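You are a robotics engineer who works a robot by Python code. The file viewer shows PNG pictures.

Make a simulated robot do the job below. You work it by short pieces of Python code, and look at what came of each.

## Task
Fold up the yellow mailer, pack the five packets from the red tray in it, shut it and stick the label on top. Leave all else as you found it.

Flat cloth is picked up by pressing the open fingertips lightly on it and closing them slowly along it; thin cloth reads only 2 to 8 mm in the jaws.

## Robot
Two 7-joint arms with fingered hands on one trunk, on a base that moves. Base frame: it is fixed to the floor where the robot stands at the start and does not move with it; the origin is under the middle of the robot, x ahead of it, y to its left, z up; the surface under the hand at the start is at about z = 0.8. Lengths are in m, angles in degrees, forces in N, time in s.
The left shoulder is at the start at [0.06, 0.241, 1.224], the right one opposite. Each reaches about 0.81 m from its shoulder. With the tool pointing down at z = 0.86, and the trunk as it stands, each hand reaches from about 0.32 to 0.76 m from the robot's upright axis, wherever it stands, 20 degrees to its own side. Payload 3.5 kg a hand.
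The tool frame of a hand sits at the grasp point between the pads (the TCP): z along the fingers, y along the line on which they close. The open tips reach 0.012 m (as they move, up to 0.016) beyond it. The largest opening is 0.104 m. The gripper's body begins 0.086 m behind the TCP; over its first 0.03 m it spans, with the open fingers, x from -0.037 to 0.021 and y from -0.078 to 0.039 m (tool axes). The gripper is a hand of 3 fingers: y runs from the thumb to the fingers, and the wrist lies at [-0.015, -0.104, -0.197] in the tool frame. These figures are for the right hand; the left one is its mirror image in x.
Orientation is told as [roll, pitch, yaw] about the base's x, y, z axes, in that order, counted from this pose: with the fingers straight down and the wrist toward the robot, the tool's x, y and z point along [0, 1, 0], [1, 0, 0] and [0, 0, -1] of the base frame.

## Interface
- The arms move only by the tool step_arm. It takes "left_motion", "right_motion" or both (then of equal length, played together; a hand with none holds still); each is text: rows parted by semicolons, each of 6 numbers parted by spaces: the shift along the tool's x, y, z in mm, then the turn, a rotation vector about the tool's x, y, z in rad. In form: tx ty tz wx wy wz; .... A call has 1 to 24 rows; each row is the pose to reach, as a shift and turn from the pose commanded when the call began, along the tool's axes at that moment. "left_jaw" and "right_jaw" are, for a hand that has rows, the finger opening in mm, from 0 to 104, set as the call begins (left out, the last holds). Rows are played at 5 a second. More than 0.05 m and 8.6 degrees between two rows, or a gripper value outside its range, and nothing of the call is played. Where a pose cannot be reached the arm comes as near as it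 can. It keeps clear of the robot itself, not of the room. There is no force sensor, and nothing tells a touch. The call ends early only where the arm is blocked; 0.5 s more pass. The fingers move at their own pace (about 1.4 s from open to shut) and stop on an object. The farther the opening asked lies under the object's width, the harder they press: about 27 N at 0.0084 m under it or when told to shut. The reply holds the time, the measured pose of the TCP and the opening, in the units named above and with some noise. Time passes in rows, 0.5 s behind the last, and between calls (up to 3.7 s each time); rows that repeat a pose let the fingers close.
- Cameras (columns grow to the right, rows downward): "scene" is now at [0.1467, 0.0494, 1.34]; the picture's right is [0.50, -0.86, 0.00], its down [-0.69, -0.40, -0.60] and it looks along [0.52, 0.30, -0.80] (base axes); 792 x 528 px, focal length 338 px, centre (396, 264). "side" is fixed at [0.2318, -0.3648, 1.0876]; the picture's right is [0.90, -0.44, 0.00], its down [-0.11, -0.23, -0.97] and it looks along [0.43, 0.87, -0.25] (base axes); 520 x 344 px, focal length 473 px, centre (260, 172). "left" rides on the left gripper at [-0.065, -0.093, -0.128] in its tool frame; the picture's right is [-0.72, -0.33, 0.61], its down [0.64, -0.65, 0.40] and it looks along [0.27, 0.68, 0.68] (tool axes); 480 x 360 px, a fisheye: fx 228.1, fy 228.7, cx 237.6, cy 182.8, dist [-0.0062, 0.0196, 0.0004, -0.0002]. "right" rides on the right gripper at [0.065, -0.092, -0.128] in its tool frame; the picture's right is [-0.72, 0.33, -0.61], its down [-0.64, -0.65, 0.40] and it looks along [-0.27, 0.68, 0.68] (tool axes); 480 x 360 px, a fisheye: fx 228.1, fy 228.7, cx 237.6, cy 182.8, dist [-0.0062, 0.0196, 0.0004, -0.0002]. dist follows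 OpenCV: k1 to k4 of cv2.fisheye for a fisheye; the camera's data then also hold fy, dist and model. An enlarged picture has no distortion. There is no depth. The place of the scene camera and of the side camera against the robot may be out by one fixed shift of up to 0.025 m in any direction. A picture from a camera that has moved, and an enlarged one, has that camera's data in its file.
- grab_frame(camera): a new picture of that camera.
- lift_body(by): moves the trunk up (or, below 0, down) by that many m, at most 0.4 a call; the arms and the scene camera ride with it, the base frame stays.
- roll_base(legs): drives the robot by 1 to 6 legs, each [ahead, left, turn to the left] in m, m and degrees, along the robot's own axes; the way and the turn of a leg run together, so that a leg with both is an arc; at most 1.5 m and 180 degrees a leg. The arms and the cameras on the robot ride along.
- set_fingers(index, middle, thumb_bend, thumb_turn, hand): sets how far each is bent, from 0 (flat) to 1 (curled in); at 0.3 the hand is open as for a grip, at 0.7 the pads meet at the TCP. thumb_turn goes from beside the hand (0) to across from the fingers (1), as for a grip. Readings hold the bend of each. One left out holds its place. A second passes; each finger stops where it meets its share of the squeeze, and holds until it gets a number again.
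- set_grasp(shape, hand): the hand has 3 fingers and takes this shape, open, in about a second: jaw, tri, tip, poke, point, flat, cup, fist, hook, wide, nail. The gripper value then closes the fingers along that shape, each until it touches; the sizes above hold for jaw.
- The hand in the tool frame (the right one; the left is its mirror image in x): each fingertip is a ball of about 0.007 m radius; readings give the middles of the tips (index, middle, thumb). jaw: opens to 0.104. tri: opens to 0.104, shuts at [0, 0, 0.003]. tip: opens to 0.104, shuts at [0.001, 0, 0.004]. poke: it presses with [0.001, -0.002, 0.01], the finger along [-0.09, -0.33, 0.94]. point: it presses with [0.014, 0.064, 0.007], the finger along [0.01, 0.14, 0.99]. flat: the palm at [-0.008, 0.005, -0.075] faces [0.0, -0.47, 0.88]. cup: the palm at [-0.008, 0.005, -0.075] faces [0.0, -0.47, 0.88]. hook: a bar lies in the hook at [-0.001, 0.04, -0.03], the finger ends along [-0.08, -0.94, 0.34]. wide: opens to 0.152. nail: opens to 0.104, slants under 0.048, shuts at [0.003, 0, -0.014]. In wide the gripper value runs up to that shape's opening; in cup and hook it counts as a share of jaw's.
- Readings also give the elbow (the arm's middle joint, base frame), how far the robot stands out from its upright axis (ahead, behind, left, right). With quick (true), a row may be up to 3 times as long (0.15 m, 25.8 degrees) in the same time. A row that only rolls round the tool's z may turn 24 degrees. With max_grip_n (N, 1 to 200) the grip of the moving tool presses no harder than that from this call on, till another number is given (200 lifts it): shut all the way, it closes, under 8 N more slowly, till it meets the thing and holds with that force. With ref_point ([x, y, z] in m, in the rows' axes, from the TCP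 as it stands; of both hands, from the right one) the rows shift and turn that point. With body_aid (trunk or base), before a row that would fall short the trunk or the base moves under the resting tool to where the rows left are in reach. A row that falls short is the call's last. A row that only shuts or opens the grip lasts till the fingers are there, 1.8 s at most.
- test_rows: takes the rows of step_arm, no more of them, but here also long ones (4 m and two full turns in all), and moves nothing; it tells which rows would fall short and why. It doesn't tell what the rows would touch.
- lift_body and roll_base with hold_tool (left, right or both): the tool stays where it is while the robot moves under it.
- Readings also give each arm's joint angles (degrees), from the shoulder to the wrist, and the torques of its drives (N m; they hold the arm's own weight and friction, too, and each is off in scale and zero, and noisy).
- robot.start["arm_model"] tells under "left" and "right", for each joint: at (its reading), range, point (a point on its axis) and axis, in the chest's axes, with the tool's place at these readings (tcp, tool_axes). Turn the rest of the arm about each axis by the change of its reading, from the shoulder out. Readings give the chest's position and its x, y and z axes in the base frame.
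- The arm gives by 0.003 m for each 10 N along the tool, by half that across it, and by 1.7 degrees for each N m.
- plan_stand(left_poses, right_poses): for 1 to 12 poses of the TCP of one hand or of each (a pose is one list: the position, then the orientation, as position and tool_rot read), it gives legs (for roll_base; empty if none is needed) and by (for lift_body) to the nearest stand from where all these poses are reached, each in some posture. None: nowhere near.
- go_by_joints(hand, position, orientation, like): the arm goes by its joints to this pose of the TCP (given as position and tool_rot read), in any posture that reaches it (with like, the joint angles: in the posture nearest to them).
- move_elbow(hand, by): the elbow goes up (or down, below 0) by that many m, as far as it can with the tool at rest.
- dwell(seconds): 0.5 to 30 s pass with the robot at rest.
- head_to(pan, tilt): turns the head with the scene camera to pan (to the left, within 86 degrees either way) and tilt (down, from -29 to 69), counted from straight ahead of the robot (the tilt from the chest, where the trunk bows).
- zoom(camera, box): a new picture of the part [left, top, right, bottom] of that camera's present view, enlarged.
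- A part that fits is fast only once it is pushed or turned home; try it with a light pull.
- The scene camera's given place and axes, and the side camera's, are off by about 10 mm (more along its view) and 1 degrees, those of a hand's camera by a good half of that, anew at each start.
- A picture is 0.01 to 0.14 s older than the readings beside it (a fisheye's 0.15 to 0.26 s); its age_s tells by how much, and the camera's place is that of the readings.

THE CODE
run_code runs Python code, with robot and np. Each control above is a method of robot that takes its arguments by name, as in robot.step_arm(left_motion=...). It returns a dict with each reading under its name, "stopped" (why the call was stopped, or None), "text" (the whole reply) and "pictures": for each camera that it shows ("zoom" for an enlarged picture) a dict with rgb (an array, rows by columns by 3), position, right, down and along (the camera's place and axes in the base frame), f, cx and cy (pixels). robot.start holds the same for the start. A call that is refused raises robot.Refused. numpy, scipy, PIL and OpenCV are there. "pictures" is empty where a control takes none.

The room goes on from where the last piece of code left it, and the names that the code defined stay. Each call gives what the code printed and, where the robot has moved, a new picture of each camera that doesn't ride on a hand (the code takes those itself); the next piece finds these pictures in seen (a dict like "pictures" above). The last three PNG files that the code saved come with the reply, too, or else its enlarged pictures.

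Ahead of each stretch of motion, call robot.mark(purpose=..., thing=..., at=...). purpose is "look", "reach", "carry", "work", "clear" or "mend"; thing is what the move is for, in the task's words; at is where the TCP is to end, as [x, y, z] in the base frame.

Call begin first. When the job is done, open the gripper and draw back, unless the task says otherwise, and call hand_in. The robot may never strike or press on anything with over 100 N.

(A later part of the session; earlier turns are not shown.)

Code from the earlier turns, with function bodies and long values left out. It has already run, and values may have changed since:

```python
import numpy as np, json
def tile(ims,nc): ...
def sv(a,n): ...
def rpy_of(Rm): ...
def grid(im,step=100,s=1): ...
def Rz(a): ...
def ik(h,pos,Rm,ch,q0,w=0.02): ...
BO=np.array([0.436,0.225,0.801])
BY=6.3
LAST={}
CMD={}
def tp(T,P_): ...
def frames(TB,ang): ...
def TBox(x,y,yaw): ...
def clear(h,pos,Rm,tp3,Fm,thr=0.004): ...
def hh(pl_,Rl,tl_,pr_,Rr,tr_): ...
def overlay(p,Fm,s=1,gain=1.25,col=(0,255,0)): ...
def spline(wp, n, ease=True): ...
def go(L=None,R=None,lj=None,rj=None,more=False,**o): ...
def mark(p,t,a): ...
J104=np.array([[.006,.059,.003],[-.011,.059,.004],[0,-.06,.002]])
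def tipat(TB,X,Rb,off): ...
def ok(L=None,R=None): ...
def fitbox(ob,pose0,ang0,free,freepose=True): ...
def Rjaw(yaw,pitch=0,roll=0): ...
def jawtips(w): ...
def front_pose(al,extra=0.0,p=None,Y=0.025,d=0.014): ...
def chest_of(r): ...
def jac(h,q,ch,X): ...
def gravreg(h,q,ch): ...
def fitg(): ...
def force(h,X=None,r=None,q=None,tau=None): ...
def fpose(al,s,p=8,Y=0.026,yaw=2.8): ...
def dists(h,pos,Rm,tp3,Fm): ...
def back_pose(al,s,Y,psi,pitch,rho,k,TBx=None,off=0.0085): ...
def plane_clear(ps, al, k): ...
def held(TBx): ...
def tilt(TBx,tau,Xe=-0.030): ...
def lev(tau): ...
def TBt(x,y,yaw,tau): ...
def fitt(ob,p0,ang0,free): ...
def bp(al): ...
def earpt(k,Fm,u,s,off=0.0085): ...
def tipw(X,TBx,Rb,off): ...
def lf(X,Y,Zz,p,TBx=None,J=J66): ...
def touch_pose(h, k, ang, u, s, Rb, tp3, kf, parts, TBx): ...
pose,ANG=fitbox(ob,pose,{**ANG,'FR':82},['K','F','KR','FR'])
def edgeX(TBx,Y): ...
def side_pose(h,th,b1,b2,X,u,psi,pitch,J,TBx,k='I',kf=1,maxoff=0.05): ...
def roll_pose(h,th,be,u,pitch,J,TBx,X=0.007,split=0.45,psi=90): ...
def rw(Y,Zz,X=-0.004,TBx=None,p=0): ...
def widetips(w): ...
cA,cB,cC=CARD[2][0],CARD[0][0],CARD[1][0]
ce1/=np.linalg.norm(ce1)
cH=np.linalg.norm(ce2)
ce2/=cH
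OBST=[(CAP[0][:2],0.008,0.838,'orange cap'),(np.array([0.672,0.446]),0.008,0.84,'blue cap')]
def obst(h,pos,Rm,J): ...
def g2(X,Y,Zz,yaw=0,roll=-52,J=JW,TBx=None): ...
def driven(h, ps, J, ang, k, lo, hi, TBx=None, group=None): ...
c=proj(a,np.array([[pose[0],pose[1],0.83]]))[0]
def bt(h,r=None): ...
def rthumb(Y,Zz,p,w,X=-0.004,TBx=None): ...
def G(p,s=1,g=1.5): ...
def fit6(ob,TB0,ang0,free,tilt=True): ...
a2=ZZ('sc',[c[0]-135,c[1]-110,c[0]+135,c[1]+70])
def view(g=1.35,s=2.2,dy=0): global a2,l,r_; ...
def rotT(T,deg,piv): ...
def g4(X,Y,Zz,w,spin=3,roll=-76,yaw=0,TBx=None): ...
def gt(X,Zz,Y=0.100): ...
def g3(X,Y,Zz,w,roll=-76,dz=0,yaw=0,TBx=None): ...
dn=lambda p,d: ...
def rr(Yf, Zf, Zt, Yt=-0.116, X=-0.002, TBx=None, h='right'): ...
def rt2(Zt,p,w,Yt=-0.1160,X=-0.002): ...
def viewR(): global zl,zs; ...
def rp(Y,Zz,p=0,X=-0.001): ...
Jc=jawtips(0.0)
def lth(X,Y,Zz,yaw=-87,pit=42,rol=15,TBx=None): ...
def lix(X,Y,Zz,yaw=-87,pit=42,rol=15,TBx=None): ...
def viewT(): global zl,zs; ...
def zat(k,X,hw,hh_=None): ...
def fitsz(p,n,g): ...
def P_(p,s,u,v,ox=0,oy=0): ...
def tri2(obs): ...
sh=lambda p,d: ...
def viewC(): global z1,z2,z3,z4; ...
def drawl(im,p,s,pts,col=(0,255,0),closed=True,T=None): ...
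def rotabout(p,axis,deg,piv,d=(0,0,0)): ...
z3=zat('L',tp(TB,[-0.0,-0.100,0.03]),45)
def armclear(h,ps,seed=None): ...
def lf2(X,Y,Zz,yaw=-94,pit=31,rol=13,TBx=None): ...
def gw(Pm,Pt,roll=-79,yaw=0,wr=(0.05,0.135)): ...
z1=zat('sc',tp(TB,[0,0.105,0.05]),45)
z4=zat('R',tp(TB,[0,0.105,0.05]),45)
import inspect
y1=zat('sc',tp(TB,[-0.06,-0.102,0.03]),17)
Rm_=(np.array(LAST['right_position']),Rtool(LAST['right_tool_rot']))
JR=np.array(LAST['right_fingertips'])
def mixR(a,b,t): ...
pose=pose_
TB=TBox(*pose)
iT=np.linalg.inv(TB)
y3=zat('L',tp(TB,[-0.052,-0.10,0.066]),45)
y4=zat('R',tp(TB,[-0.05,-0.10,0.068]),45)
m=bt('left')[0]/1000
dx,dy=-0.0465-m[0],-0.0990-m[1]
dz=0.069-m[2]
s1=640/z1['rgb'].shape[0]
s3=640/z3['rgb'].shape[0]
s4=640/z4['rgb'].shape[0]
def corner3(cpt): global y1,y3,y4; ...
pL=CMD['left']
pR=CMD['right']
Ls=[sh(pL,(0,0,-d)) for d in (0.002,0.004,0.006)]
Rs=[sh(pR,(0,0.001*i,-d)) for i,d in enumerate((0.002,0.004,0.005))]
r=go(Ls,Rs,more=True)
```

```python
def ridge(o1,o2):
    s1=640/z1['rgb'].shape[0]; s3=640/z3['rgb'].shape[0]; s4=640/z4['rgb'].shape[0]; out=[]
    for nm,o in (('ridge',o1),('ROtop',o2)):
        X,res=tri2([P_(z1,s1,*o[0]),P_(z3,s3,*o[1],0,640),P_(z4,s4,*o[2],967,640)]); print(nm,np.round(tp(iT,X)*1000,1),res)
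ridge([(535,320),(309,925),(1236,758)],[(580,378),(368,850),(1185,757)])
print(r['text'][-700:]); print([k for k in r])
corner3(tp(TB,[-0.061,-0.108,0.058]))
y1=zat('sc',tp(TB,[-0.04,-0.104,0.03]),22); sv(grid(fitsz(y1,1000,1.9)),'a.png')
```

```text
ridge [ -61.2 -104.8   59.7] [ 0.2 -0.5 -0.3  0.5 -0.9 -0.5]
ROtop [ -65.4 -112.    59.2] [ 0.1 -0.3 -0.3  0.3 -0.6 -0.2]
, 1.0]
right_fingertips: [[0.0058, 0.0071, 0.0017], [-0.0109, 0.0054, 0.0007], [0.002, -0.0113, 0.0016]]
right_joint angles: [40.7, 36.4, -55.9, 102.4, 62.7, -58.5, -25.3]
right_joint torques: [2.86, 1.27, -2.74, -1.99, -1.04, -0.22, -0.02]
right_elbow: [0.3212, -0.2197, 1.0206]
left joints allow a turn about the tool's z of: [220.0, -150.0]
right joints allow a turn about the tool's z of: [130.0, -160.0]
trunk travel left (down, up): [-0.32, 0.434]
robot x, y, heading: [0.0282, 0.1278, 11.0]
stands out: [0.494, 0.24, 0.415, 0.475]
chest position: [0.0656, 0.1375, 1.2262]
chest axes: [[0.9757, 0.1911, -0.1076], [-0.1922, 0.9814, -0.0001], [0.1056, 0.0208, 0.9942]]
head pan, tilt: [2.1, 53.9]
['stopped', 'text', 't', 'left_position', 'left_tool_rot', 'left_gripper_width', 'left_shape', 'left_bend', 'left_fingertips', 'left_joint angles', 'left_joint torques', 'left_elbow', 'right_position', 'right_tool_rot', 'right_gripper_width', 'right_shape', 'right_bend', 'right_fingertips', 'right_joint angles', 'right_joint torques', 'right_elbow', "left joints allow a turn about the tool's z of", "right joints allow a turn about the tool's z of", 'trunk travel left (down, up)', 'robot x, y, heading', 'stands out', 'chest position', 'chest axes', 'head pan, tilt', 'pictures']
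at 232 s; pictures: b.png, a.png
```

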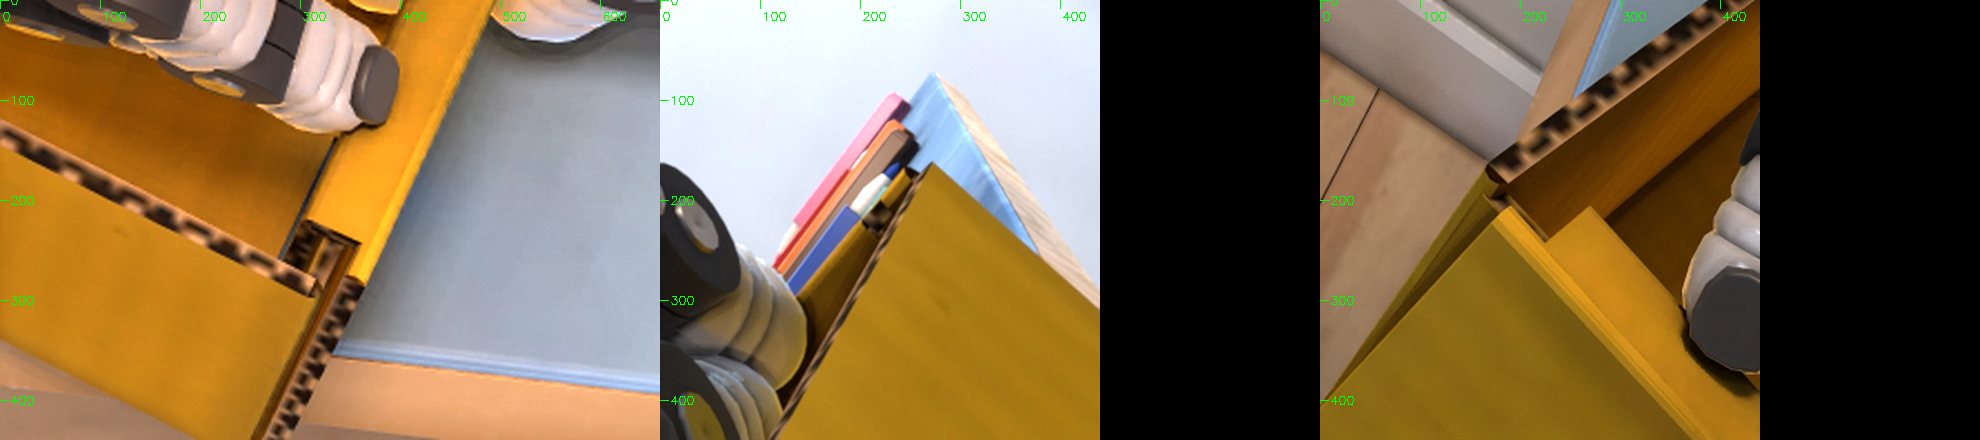

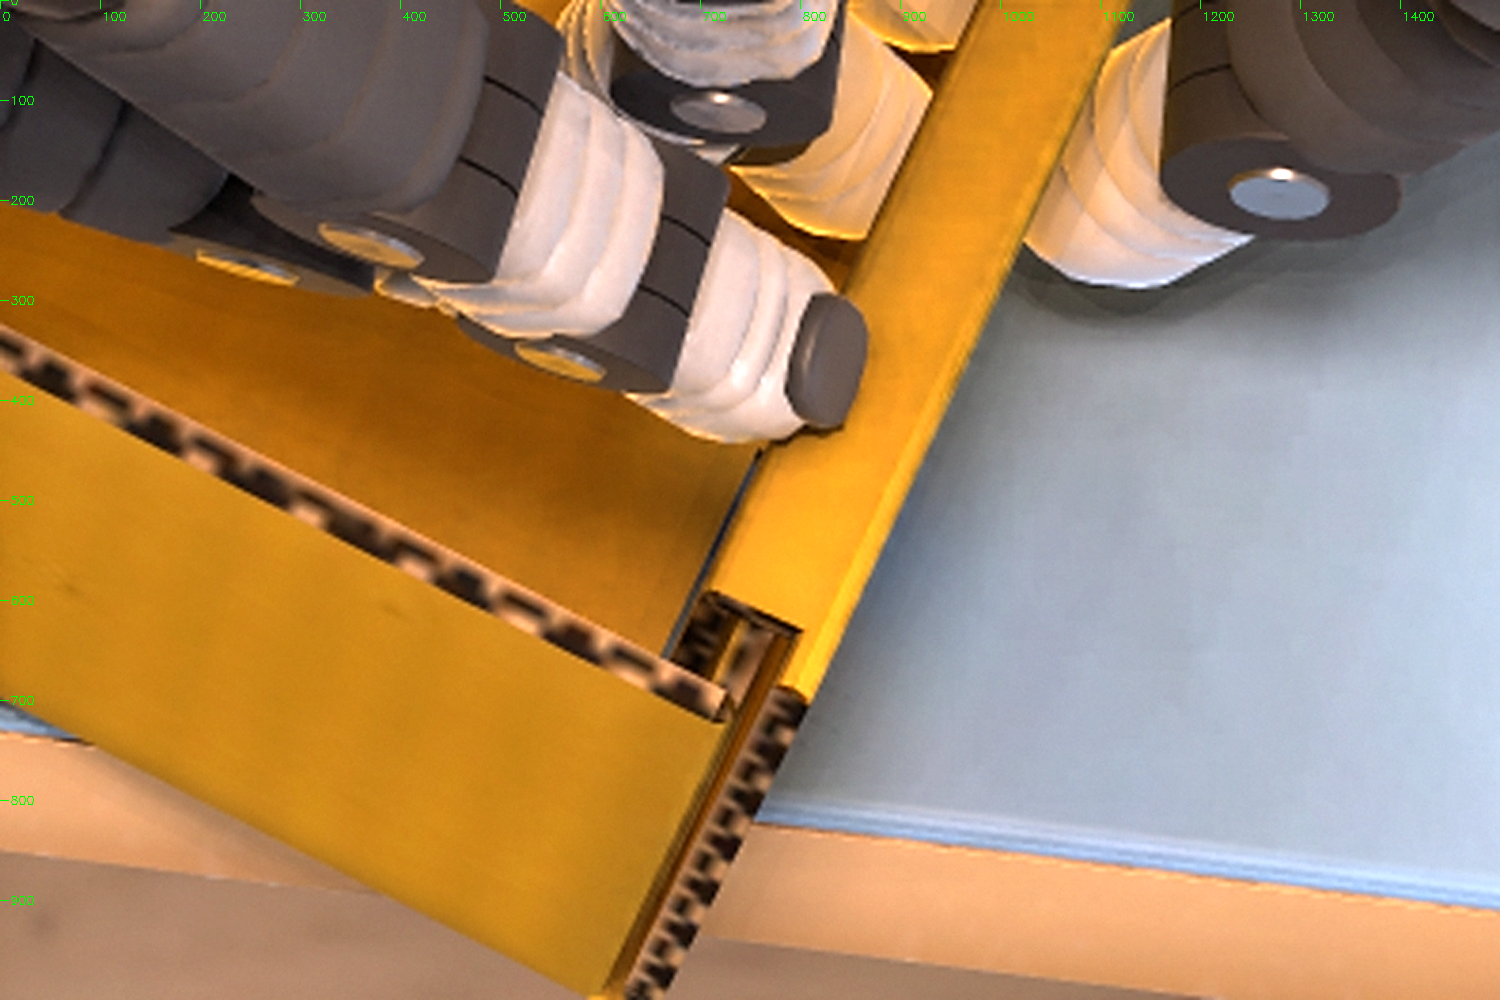

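```python
pL=CMD['left']; pR=CMD['right']
Ls=[sh(pL,(-0.001*i,-0.001*min(i,3),d)) for i,d in enumerate((0.005,0.011,0.018,0.026,0.035,0.044,0.05))]
Rs=[sh(pR,(0,-0.0003*i,d)) for i,d in enumerate((0.001,0.003,0.006,0.009,0.012,0.015,0.0165))]
mark('clear','yellow mailer',Ls[-1][0]); r=go(Ls,Rs,more=True)
print(bt('left'),bt('right'),force('left'),force('right'),Jc)
viewC()
```

```text
t 234.3 stopped: None
left: p[0.419, 0.1481, 0.8915] r[17.1, -42.1, -103.2] w0.0 b[0.69, 0.72, 0.73, 1.0] q[68.0, 29.6, -99.7, 87.0, -8.6, 36.8, 50.0] dev mm [-1.6 -3.6 -1. ] deg [-0.1 -0.  -0.4]
   tips(tool) [[-0.0056, 0.0047, 0.0053], [0.0109, 0.0002, 0.002], [0.0008, -0.0008, 0.0008]] tau [10.6, 0.35, 5.64, 2.43, 0.51, 0.41, 0.04] elbow [0.2543, 0.5483, 1.0879]
right: p[0.4644, 0.1233, 0.8246] r[-0.1, 0.0, 83.8] w0.0077 b[0.7, 0.71, 0.67, 1.0] q[40.9, 36.6, -55.9, 103.4, 62.6, -59.5, -24.4] dev mm [ 0.1 -0.8  0.1] deg [-0.  -0.1  0.2]
   tips(tool) [[0.0057, 0.0092, 0.0029], [-0.0108, 0.0065, 0.0025], [0.0015, -0.0094, 0.0024]] tau [10.83, 2.77, 3.78, 3.01, 0.14, 0.04, 0.16] elbow [0.3195, -0.2199, 1.0208]
[[ -52.2 -100.8   89.2]
 [ -37.6  -91.8   92.1]
 [ -47.6  -92.5   90.1]] [[  -5.3  -97.1   21.2]
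 [  11.4  -97.3   21.6]
 [   1.5 -114.9   21.7]] [ 0.1  0.1 -0. ] [0.3 0.5 2.6] [[ 0.006   0.007   0.0035]
 [-0.011   0.007   0.0043]
 [ 0.     -0.0082  0.003 ]]
at 234 s; pictures: scene, side, a.png, b.png
```

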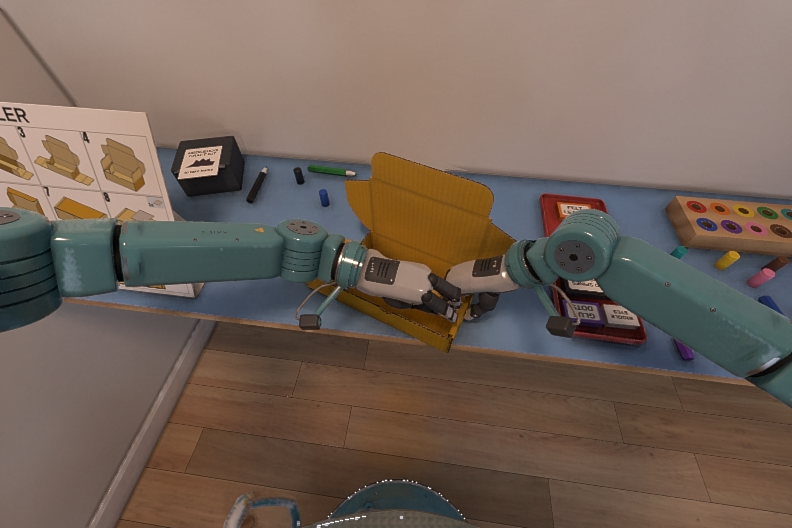

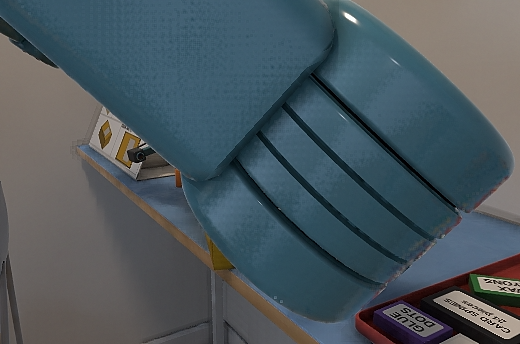

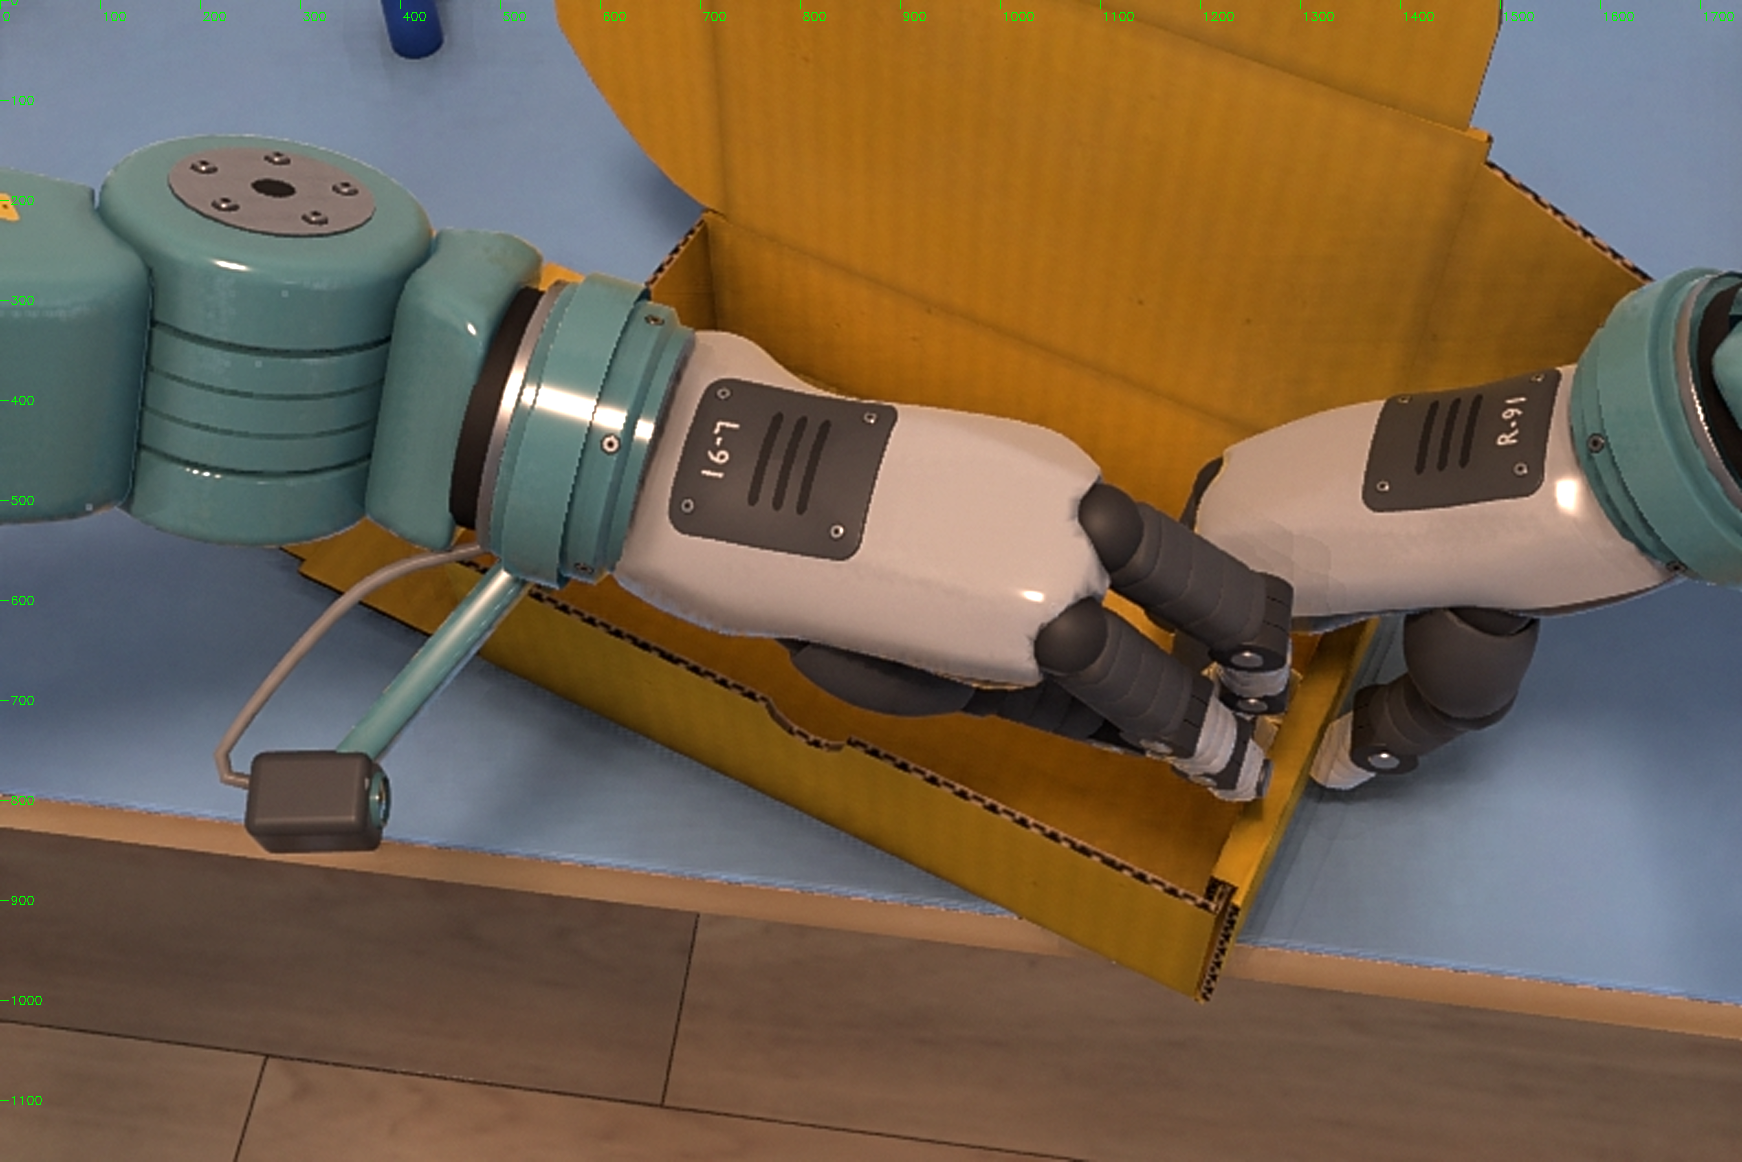

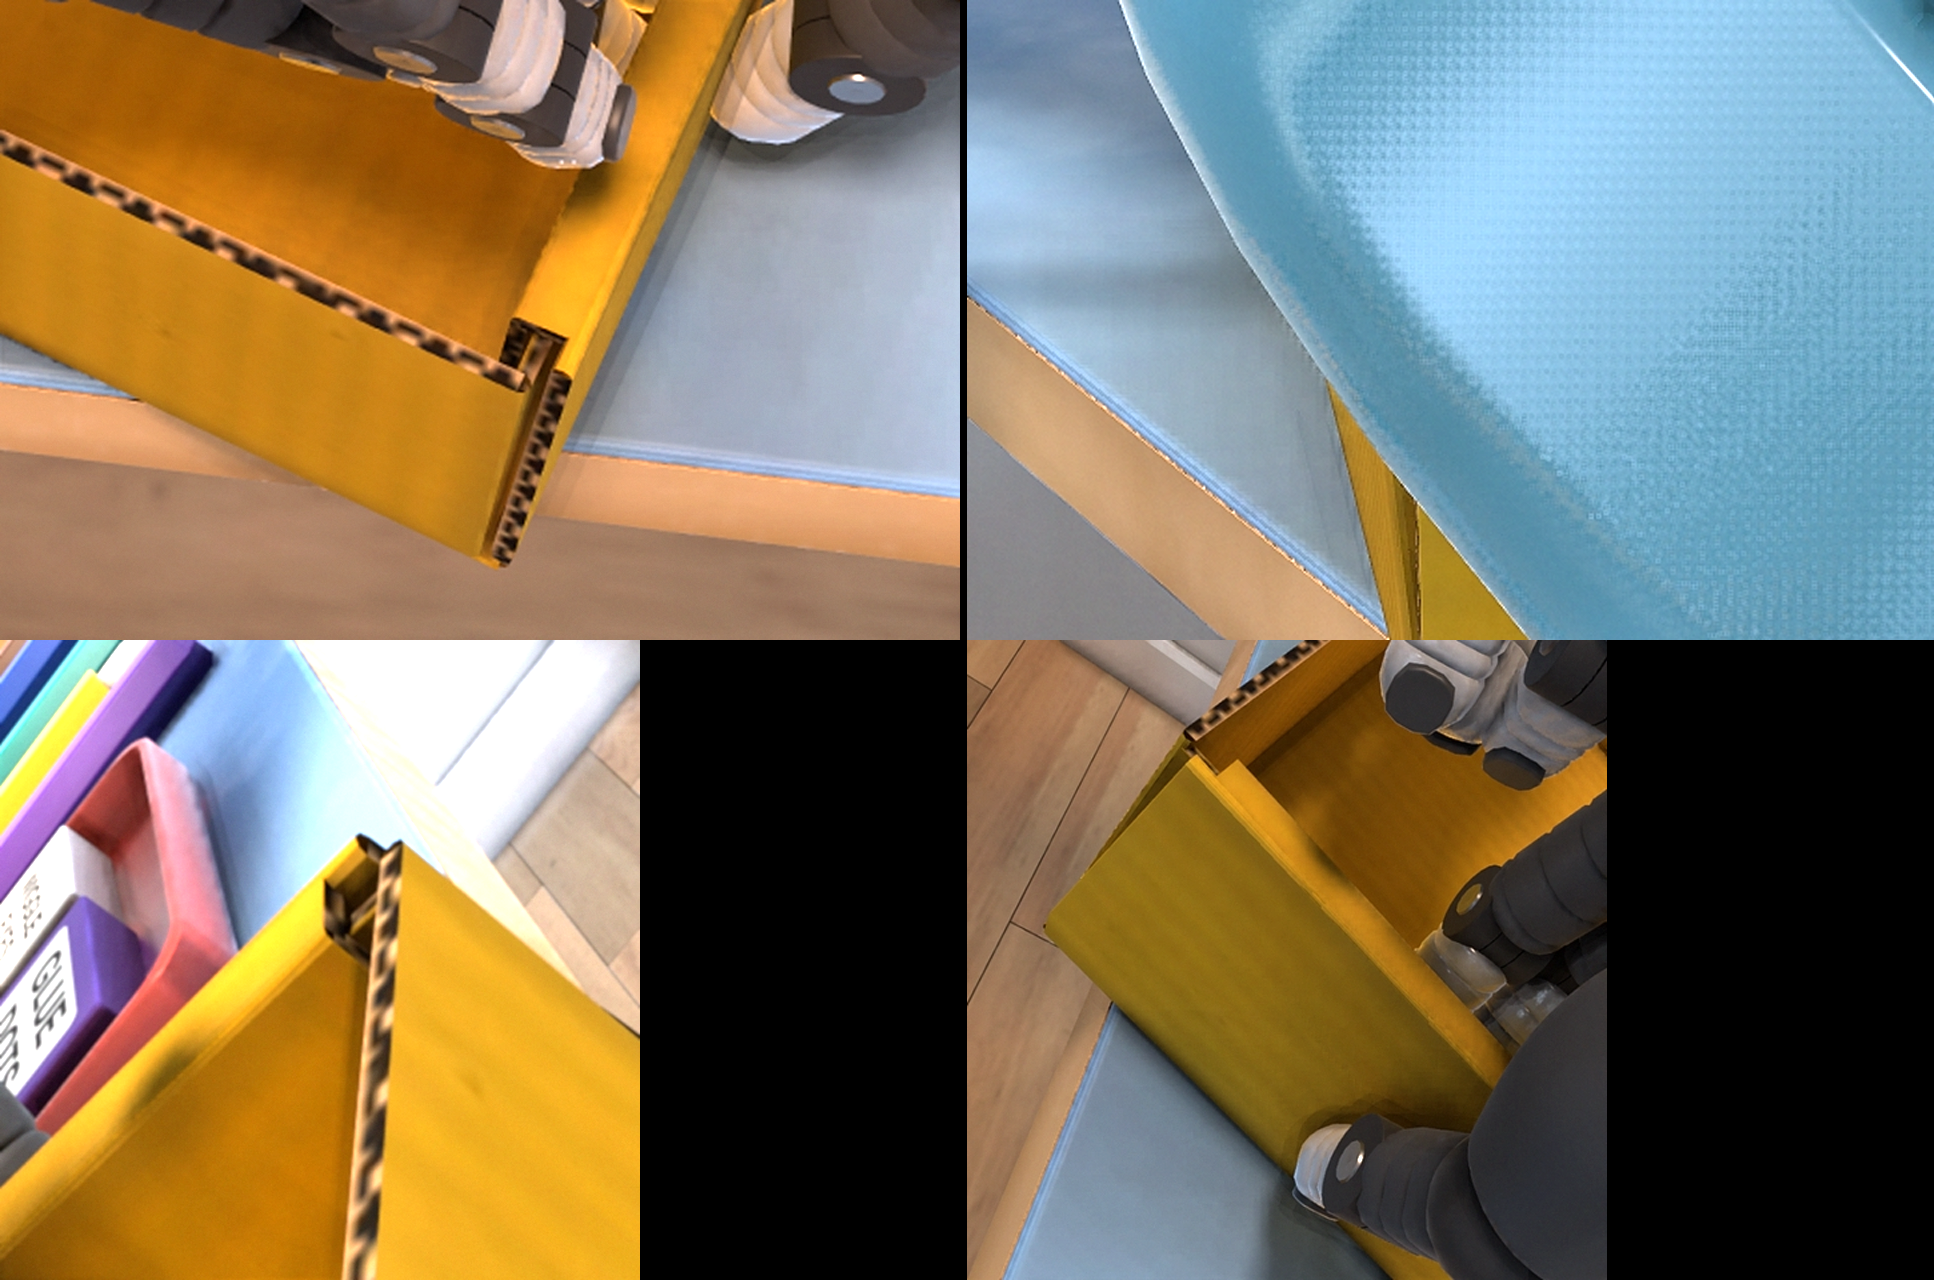

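```python
ridge([(514,319),(327,932),(1238,760)],[(560,374),(360,836),(1190,755)])
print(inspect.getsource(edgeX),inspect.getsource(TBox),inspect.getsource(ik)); print(OBST,BO,BY,cA,ce1,ce2,cH)
ANG.update({'F':86,'K':90,'FL':75,'KL':78,'FR':91,'KR':91,'RO':90,'RS':90,'RI':90})
for (x0,y0,yw) in ((0.457,0.19,12),(0.459,0.17,12),(0.455,0.21,12)):
    T=TBox(x0,y0,yw); print((x0,y0,yw),[round(edgeX(T,Y),4) for Y in (-0.108,0,0.104,0.2)])
    e=edgeX(T,0.2)
    for th,X,u,psi,pit in ((0,e-0.0095,.030,40,56),(15,e-0.007,.032,45,52),(35,e+0.005,.036,58,45),(60,-0.008,.042,76,36),(87,.007,.046,90,28)):
        ps,ang,c_=side_pose('left',th,0,0,X,u,psi,pit,J104,T)
        q,err,mg,el=ik('left',*ps,chest_of(LAST),LAST['left_joint angles'])
        print('  ',th,np.round(ps[0],3),c_,obst('left',*ps,J104),armclear('left',ps)[0],np.round(q),np.round(err,4),round(mg),clear('left',*ps,J104,frames(T,ang),0.003))
```

```text
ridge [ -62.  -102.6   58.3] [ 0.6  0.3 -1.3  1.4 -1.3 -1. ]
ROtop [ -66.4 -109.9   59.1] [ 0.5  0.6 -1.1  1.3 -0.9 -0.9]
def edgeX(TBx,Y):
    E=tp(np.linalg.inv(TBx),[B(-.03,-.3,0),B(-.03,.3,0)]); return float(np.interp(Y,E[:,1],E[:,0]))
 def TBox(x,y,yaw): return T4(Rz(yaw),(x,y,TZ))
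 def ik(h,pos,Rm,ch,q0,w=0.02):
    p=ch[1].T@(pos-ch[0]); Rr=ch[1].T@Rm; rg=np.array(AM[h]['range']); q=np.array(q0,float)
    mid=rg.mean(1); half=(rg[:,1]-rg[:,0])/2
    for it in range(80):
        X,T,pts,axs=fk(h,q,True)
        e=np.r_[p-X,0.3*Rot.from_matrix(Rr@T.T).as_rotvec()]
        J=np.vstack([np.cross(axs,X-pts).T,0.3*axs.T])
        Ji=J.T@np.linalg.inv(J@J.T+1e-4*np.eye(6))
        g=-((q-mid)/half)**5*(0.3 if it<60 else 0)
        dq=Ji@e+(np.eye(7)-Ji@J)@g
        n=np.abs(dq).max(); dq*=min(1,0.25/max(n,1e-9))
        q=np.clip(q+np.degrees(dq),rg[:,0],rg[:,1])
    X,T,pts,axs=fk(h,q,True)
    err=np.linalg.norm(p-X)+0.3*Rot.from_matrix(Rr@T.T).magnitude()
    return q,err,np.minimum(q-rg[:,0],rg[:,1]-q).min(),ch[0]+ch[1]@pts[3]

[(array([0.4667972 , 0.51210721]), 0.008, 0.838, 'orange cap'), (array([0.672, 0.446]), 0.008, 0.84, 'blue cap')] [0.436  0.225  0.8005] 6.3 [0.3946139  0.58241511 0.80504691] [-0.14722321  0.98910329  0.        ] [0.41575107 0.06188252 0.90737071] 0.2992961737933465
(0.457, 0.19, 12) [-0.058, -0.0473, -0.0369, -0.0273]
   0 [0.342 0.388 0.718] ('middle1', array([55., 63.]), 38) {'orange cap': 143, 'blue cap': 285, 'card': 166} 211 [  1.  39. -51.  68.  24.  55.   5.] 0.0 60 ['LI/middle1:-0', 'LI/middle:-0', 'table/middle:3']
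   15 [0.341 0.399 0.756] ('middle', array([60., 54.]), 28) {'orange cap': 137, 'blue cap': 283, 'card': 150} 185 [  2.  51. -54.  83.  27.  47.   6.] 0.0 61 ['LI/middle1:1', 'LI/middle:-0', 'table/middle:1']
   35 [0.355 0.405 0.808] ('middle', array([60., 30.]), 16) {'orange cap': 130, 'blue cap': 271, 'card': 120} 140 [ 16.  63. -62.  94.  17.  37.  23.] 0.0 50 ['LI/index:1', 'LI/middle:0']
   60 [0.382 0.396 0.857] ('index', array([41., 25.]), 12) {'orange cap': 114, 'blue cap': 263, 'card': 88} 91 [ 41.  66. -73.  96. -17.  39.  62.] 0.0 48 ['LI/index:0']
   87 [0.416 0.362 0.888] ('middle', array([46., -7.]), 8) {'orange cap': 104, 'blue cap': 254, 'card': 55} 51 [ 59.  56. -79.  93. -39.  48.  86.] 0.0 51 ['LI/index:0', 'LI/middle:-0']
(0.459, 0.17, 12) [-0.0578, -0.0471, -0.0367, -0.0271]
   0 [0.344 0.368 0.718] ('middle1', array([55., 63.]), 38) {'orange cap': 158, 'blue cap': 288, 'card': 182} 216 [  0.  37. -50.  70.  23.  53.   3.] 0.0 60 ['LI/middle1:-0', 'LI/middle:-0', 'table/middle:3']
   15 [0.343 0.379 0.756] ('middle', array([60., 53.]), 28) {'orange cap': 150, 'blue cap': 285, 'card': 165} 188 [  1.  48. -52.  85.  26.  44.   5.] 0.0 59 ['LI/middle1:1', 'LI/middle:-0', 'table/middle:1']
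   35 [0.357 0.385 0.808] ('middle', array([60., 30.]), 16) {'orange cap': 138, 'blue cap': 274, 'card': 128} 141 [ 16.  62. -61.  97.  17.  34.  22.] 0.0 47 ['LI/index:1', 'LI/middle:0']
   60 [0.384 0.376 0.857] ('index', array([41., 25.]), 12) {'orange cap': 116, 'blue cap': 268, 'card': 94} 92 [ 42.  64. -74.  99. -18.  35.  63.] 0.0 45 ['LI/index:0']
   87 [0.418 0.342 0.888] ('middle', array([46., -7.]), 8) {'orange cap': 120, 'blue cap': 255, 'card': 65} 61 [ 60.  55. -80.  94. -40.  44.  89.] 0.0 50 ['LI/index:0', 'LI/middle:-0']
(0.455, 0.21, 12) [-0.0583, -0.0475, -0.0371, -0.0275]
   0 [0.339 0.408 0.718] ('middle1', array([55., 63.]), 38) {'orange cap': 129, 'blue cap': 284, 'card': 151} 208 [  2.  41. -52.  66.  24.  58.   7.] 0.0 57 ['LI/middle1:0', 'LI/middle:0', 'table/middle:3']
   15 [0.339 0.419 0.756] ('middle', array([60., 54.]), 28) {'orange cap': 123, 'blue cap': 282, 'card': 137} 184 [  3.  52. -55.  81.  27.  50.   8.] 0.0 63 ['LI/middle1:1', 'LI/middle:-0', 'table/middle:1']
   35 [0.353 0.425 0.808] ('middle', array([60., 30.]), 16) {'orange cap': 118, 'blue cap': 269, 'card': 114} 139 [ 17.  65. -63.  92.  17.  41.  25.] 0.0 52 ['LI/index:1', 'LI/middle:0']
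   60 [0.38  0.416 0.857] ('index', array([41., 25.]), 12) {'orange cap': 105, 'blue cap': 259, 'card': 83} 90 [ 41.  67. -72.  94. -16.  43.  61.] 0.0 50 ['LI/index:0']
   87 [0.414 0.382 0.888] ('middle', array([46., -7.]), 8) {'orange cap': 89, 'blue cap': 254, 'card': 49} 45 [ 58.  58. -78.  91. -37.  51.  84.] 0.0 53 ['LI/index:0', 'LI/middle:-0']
at 234 s; pictures: none, as the robot has not moved
```

```python
ob=[(a2,2.2,1213,904,'F',(0.057,0.1045,0)),(a2,2.2,1203,1000,'RO',(0,-0.065,0)),(a2,2.2,707,215,'K',(0.0575,0.1045,0)),(a2,2.2,1490,136,'lid',(0.124,-0.0965,0)),(a2,2.2,766,701,'F',(0.057,-0.0125,0)),(a2,2.2,850,742,'F',(0.057,0.0125,0)),(a2,2.2,300,572,'LO',(0.057,0.065,0))]
pose,an2=fitbox(ob,pose,ANG,['F','K']); TB=TBox(*pose); iT=np.linalg.inv(TB)
pL=CMD['left']; pR=CMD['right']
loc=tp(iT,pR[0]); print(np.round(loc,4),rpy_of(pR[1]))
T2=TBox(0.459,0.18,12.0); dyaw=12.0-pose[2]+2.0
pR2=(tp(T2,loc)+[0,0,0.001],Rz(dyaw)@pR[1]); print(np.round(pR2[0],4),dyaw)
Rs=[pR]*3+spline([pR,pR2],11)
e=edgeX(T2,0.2); hook0=side_pose('left',0,0,0,e-0.0095,.030,40,56,J104,T2)[0]
m1=(pL[0]+[-0.03,0.02,0.025],mixR(pL[1],hook0[1],0.08)); m2=(np.array([0.315,0.28,0.915]),mixR(pL[1],hook0[1],0.62))
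Ls=spline([pL,m1,m2],14)
for i,(a,b) in enumerate(zip(Ls,Rs)):
    f=np.linalg.norm(b[0]-pR[0])/np.linalg.norm(pR2[0]-pR[0]); Tm=np.eye(4); yw=pose[2]+f*(dyaw-2); Tm=TBox(*(b[0][:2]-(Rz(yw)@loc)[:2]),yw)
    print(i,np.round(a[0],3),clear('left',*a,Jc,frames(Tm,ANG),0.015),hh(*a,Jc,*b,JR)[0],obst('left',*a,Jc)['card'],armclear('left',a)[0])
print(ok(Ls,Rs), np.round(ik('right',*pR2,chest_of(LAST),LAST['right_joint angles'])[0]),ik('right',*pR2,chest_of(LAST),LAST['right_joint angles'])[3])
```

```text
pose [  0.4874   0.226  -13.8774] {'F': 85.6, 'FR': 91.0, 'FL': 75.0, 'K': 90.3, 'lid': -0.5, 'DR': 2.5, 'KR': 91.0, 'KL': 78.0, 'RO': 90.0, 'RS': 90.0, 'RI': 90.0, 'DL': 1.0, 'LO': 0.0} res [1.  0.6 1.5 0.8 1.  1.1 0.9]
[ 0.0019 -0.1044  0.024 ] [ 0.          0.         83.63516697]
[0.4826 0.0783 0.8255] 27.877370540843394
0 [0.415 0.155 0.898] [] 13 186 153
1 [0.409 0.158 0.904] [] 18 184 155
2 [0.402 0.163 0.912] [] 26 183 158
3 [0.393 0.17  0.917] [] 37 182 161
4 [0.383 0.179 0.918] [] 49 181 166
5 [0.371 0.191 0.917] [] 66 183 174
6 [0.36  0.204 0.917] [] 85 188 183
7 [0.349 0.218 0.917] [] 107 196 192
8 [0.339 0.232 0.917] [] 130 204 200
9 [0.332 0.245 0.917] [] 151 213 209
10 [0.325 0.257 0.916] [] 169 220 216
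11 [0.321 0.266 0.916] [] 184 226 222
12 [0.318 0.273 0.915] [] 195 231 227
13 [0.315 0.28  0.915] [] 204 234 230
True [ 51.  38. -62.  89.  90. -68. -65.] [ 0.35238998 -0.22256007  1.05706956]
at 234 s; pictures: scene, side
```

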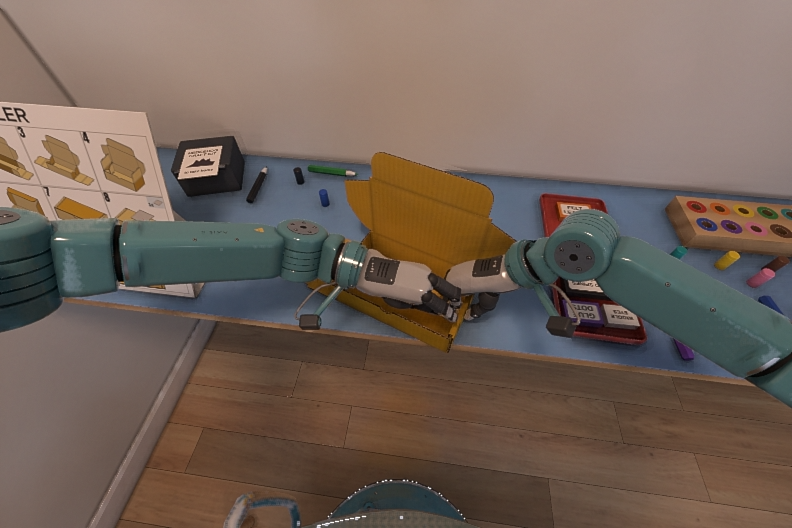

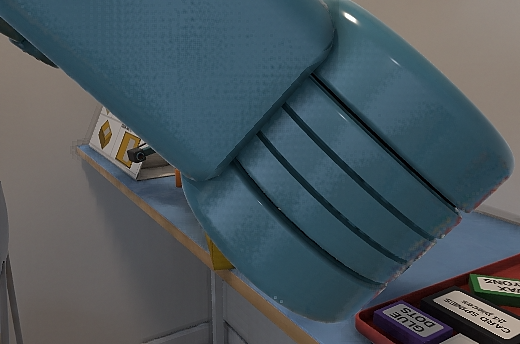

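```python
mark('carry','yellow mailer',pR2[0]); r=go(Ls,Rs,more=True)
print(force('right'),c)
view(dy=25)
```

```text
t 237.7 stopped: None
left: p[0.3159, 0.2797, 0.9156] r[10.7, -52.3, -60.1] w0.0 b[0.7, 0.72, 0.75, 1.0] q[0.9, 62.1, -47.9, 125.0, 14.7, 19.5, 11.0] dev mm [ 0.9 -0.3  0.6] deg [ 0.2 -0.  -0.1]
   tips(tool) [[-0.0054, 0.0035, 0.0041], [0.0085, 0.0001, 0.0019], [0.0007, 0.0002, -0.0003]] tau [2.59, 4.7, 3.67, 4.89, 0.26, 0.75, -0.02] elbow [0.0001, 0.6303, 1.062]
right: p[0.4826, 0.0773, 0.8254] r[0.0, -0.2, 111.3] w0.007 b[0.7, 0.7, 0.67, 1.0] q[47.7, 37.1, -56.0, 89.0, 86.5, -71.5, -65.5] dev mm [ 0.  -1.  -0.1] deg [ 0.2  0.1 -0.2]
   tips(tool) [[0.0066, 0.0085, 0.0032], [-0.0114, 0.0073, 0.0022], [0.0019, -0.0097, 0.0017]] tau [13.75, 2.51, 4.75, 3.46, 0.5, -0.02, 0.26] elbow [0.3438, -0.221, 1.044]
[ 0.2  0.2 -0.8] [396.17506735 308.02577954]
at 238 s; pictures: scene, side, b.png, a.png
```

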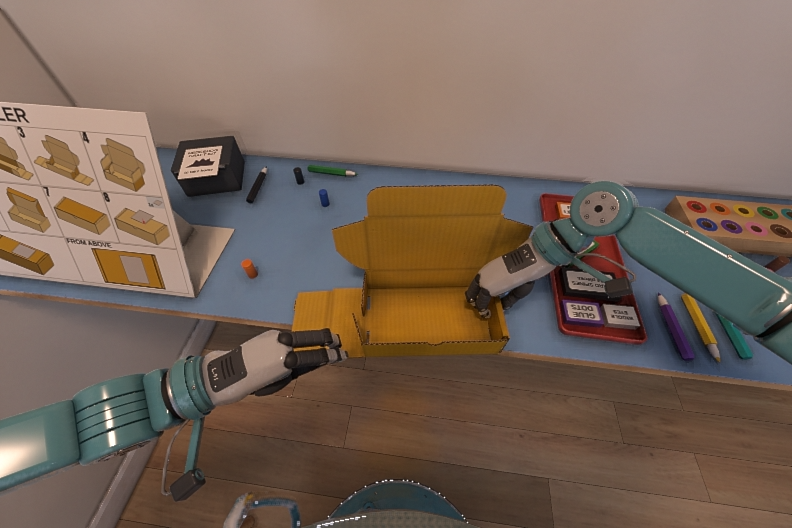

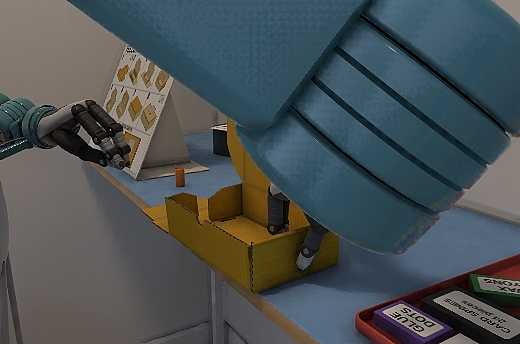

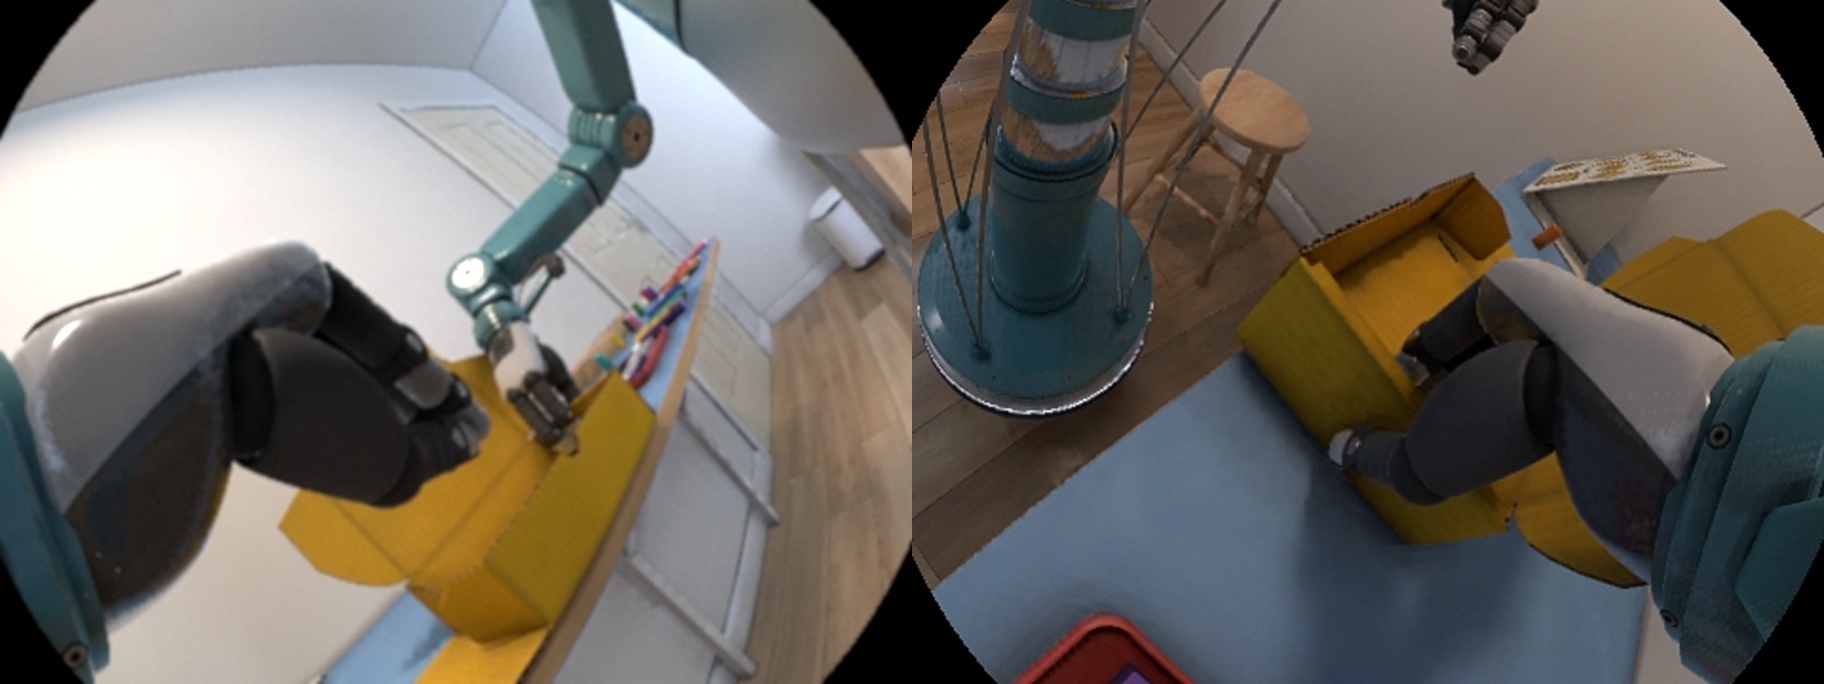

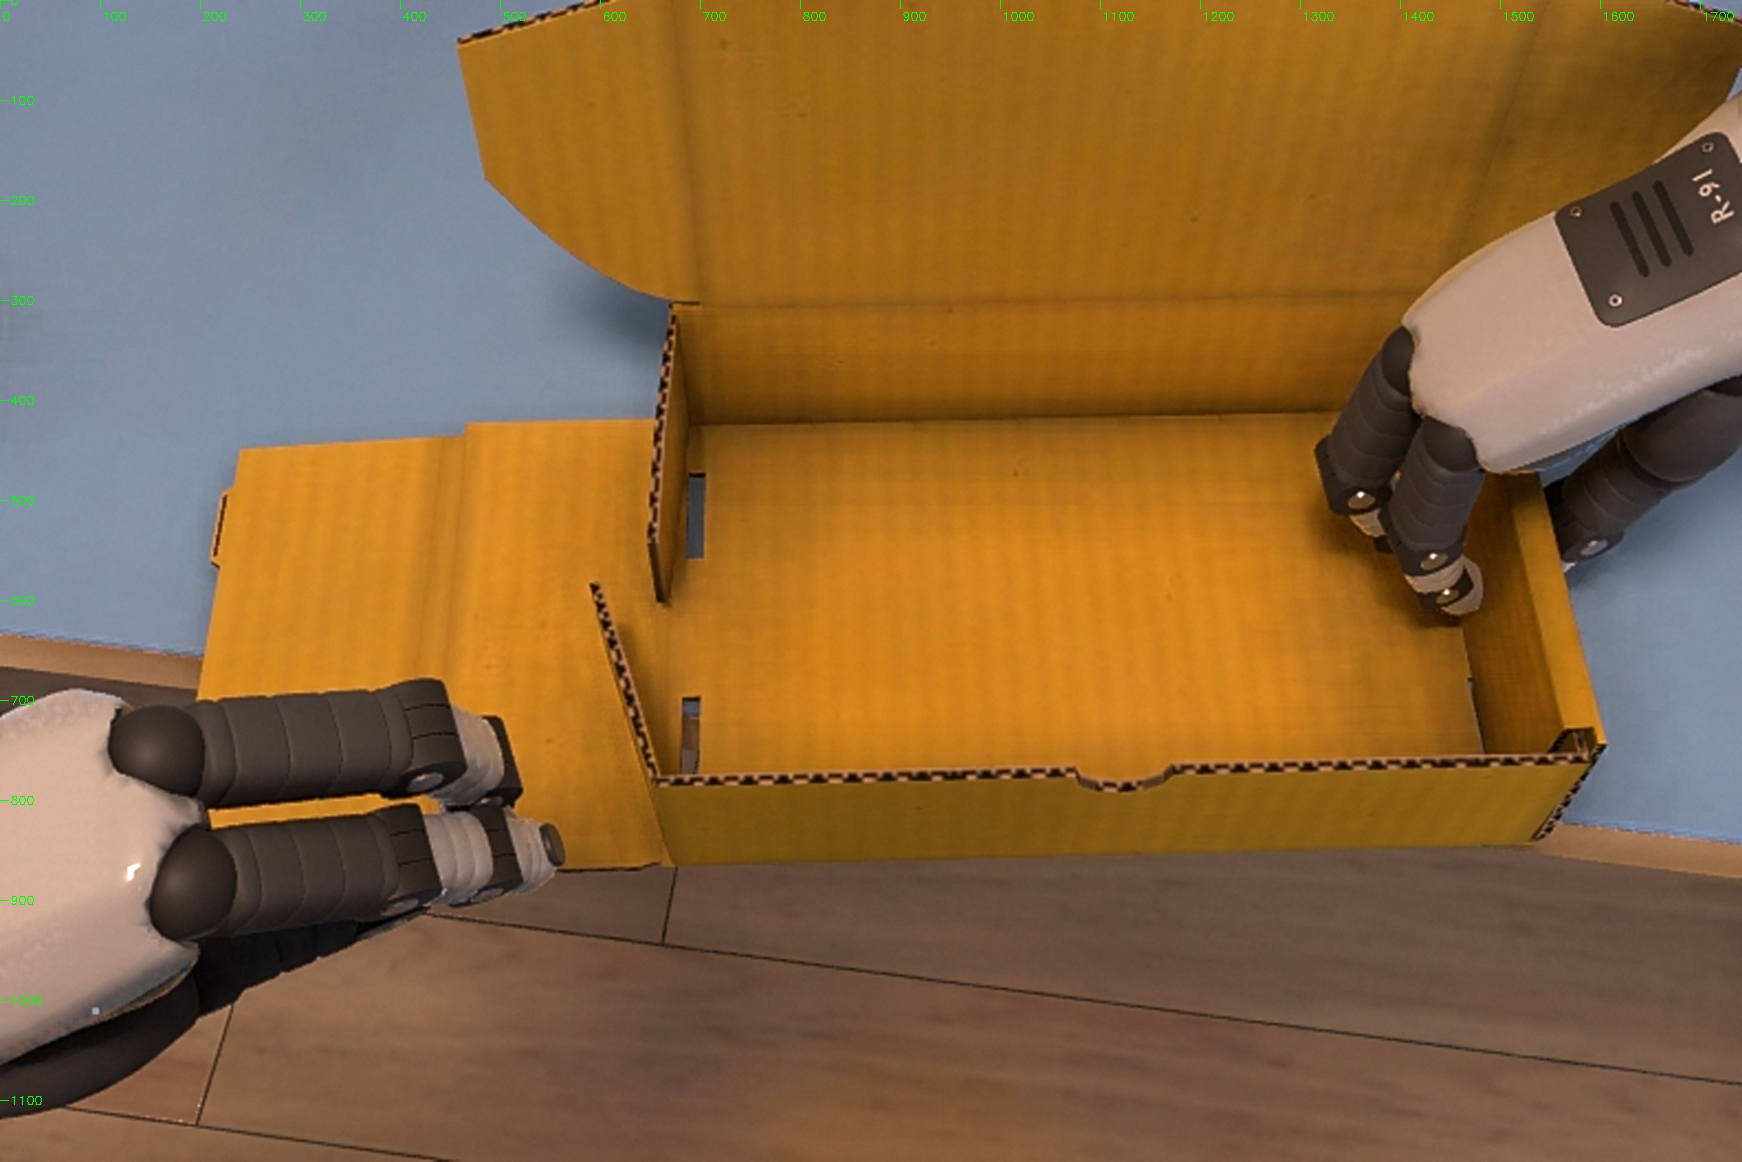

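```python
ob=[(a2,2.2,655,780,'F',(0.057,-0.1045,0)),(a2,2.2,1588,757,'F',(0.057,0.1045,0)),(a2,2.2,673,305,'K',(0.0575,0.1045,0)),(a2,2.2,241,449,'LI',(0.0545,-0.058,0.0015)),(a2,2.2,467,423,'LO',(0.057,-0.065,0.0015)),
    (a2,2.2,660,863,'LO',(0,0.065,0.0015)),(a2,2.2,1545,838,'RO',(0,-0.065,0)),(a2,2.2,594,583,'FL',(0.0595,0.04,0)),(a2,2.2,652,540,'KL',(0.0595,-0.04,0)),(a2,2.2,663,601,'KL',(0.0595,-0.006,0)),(a2,2.2,459,42,'DL',(0.0485,-0.1,0))]
pose,an2=fitbox(ob,(0.459,0.18,12),ANG,['F','K','FL','KL','DL']); TB=TBox(*pose); iT=np.linalg.inv(TB); ANG.update(an2)
print([round(edgeX(TB,Y),4) for Y in (-0.108,0,0.104,0.2)])
y1=zat('sc',tp(TB,[0,-0.10,0.02]),34); y2=zat('sd',tp(TB,[-0.03,0.0,0.04]),75)
sv(tile([fitsz(y1,660,1.8),fitsz(y2,660,2.0)],2),'b.png')
sv(overlay(a2,frames(TB,ANG),2.2),'a.png')
```

```text
pose [ 0.4523  0.1777 15.4719] {'F': 85.2, 'FR': 91.0, 'FL': 72.1, 'K': 90.2, 'lid': -0.5, 'DR': 2.5, 'KR': 91.0, 'KL': 85.4, 'RO': 90.0, 'RS': 90.0, 'RI': 90.0, 'DL': -0.8, 'LO': 0.0} res [1.1 0.6 0.3 0.9 0.9 0.6 2.2 0.2 0.3 0.7 0.2]
[-0.059, -0.0416, -0.0248, -0.0093]
at 238 s; pictures: b.png, a.png
```

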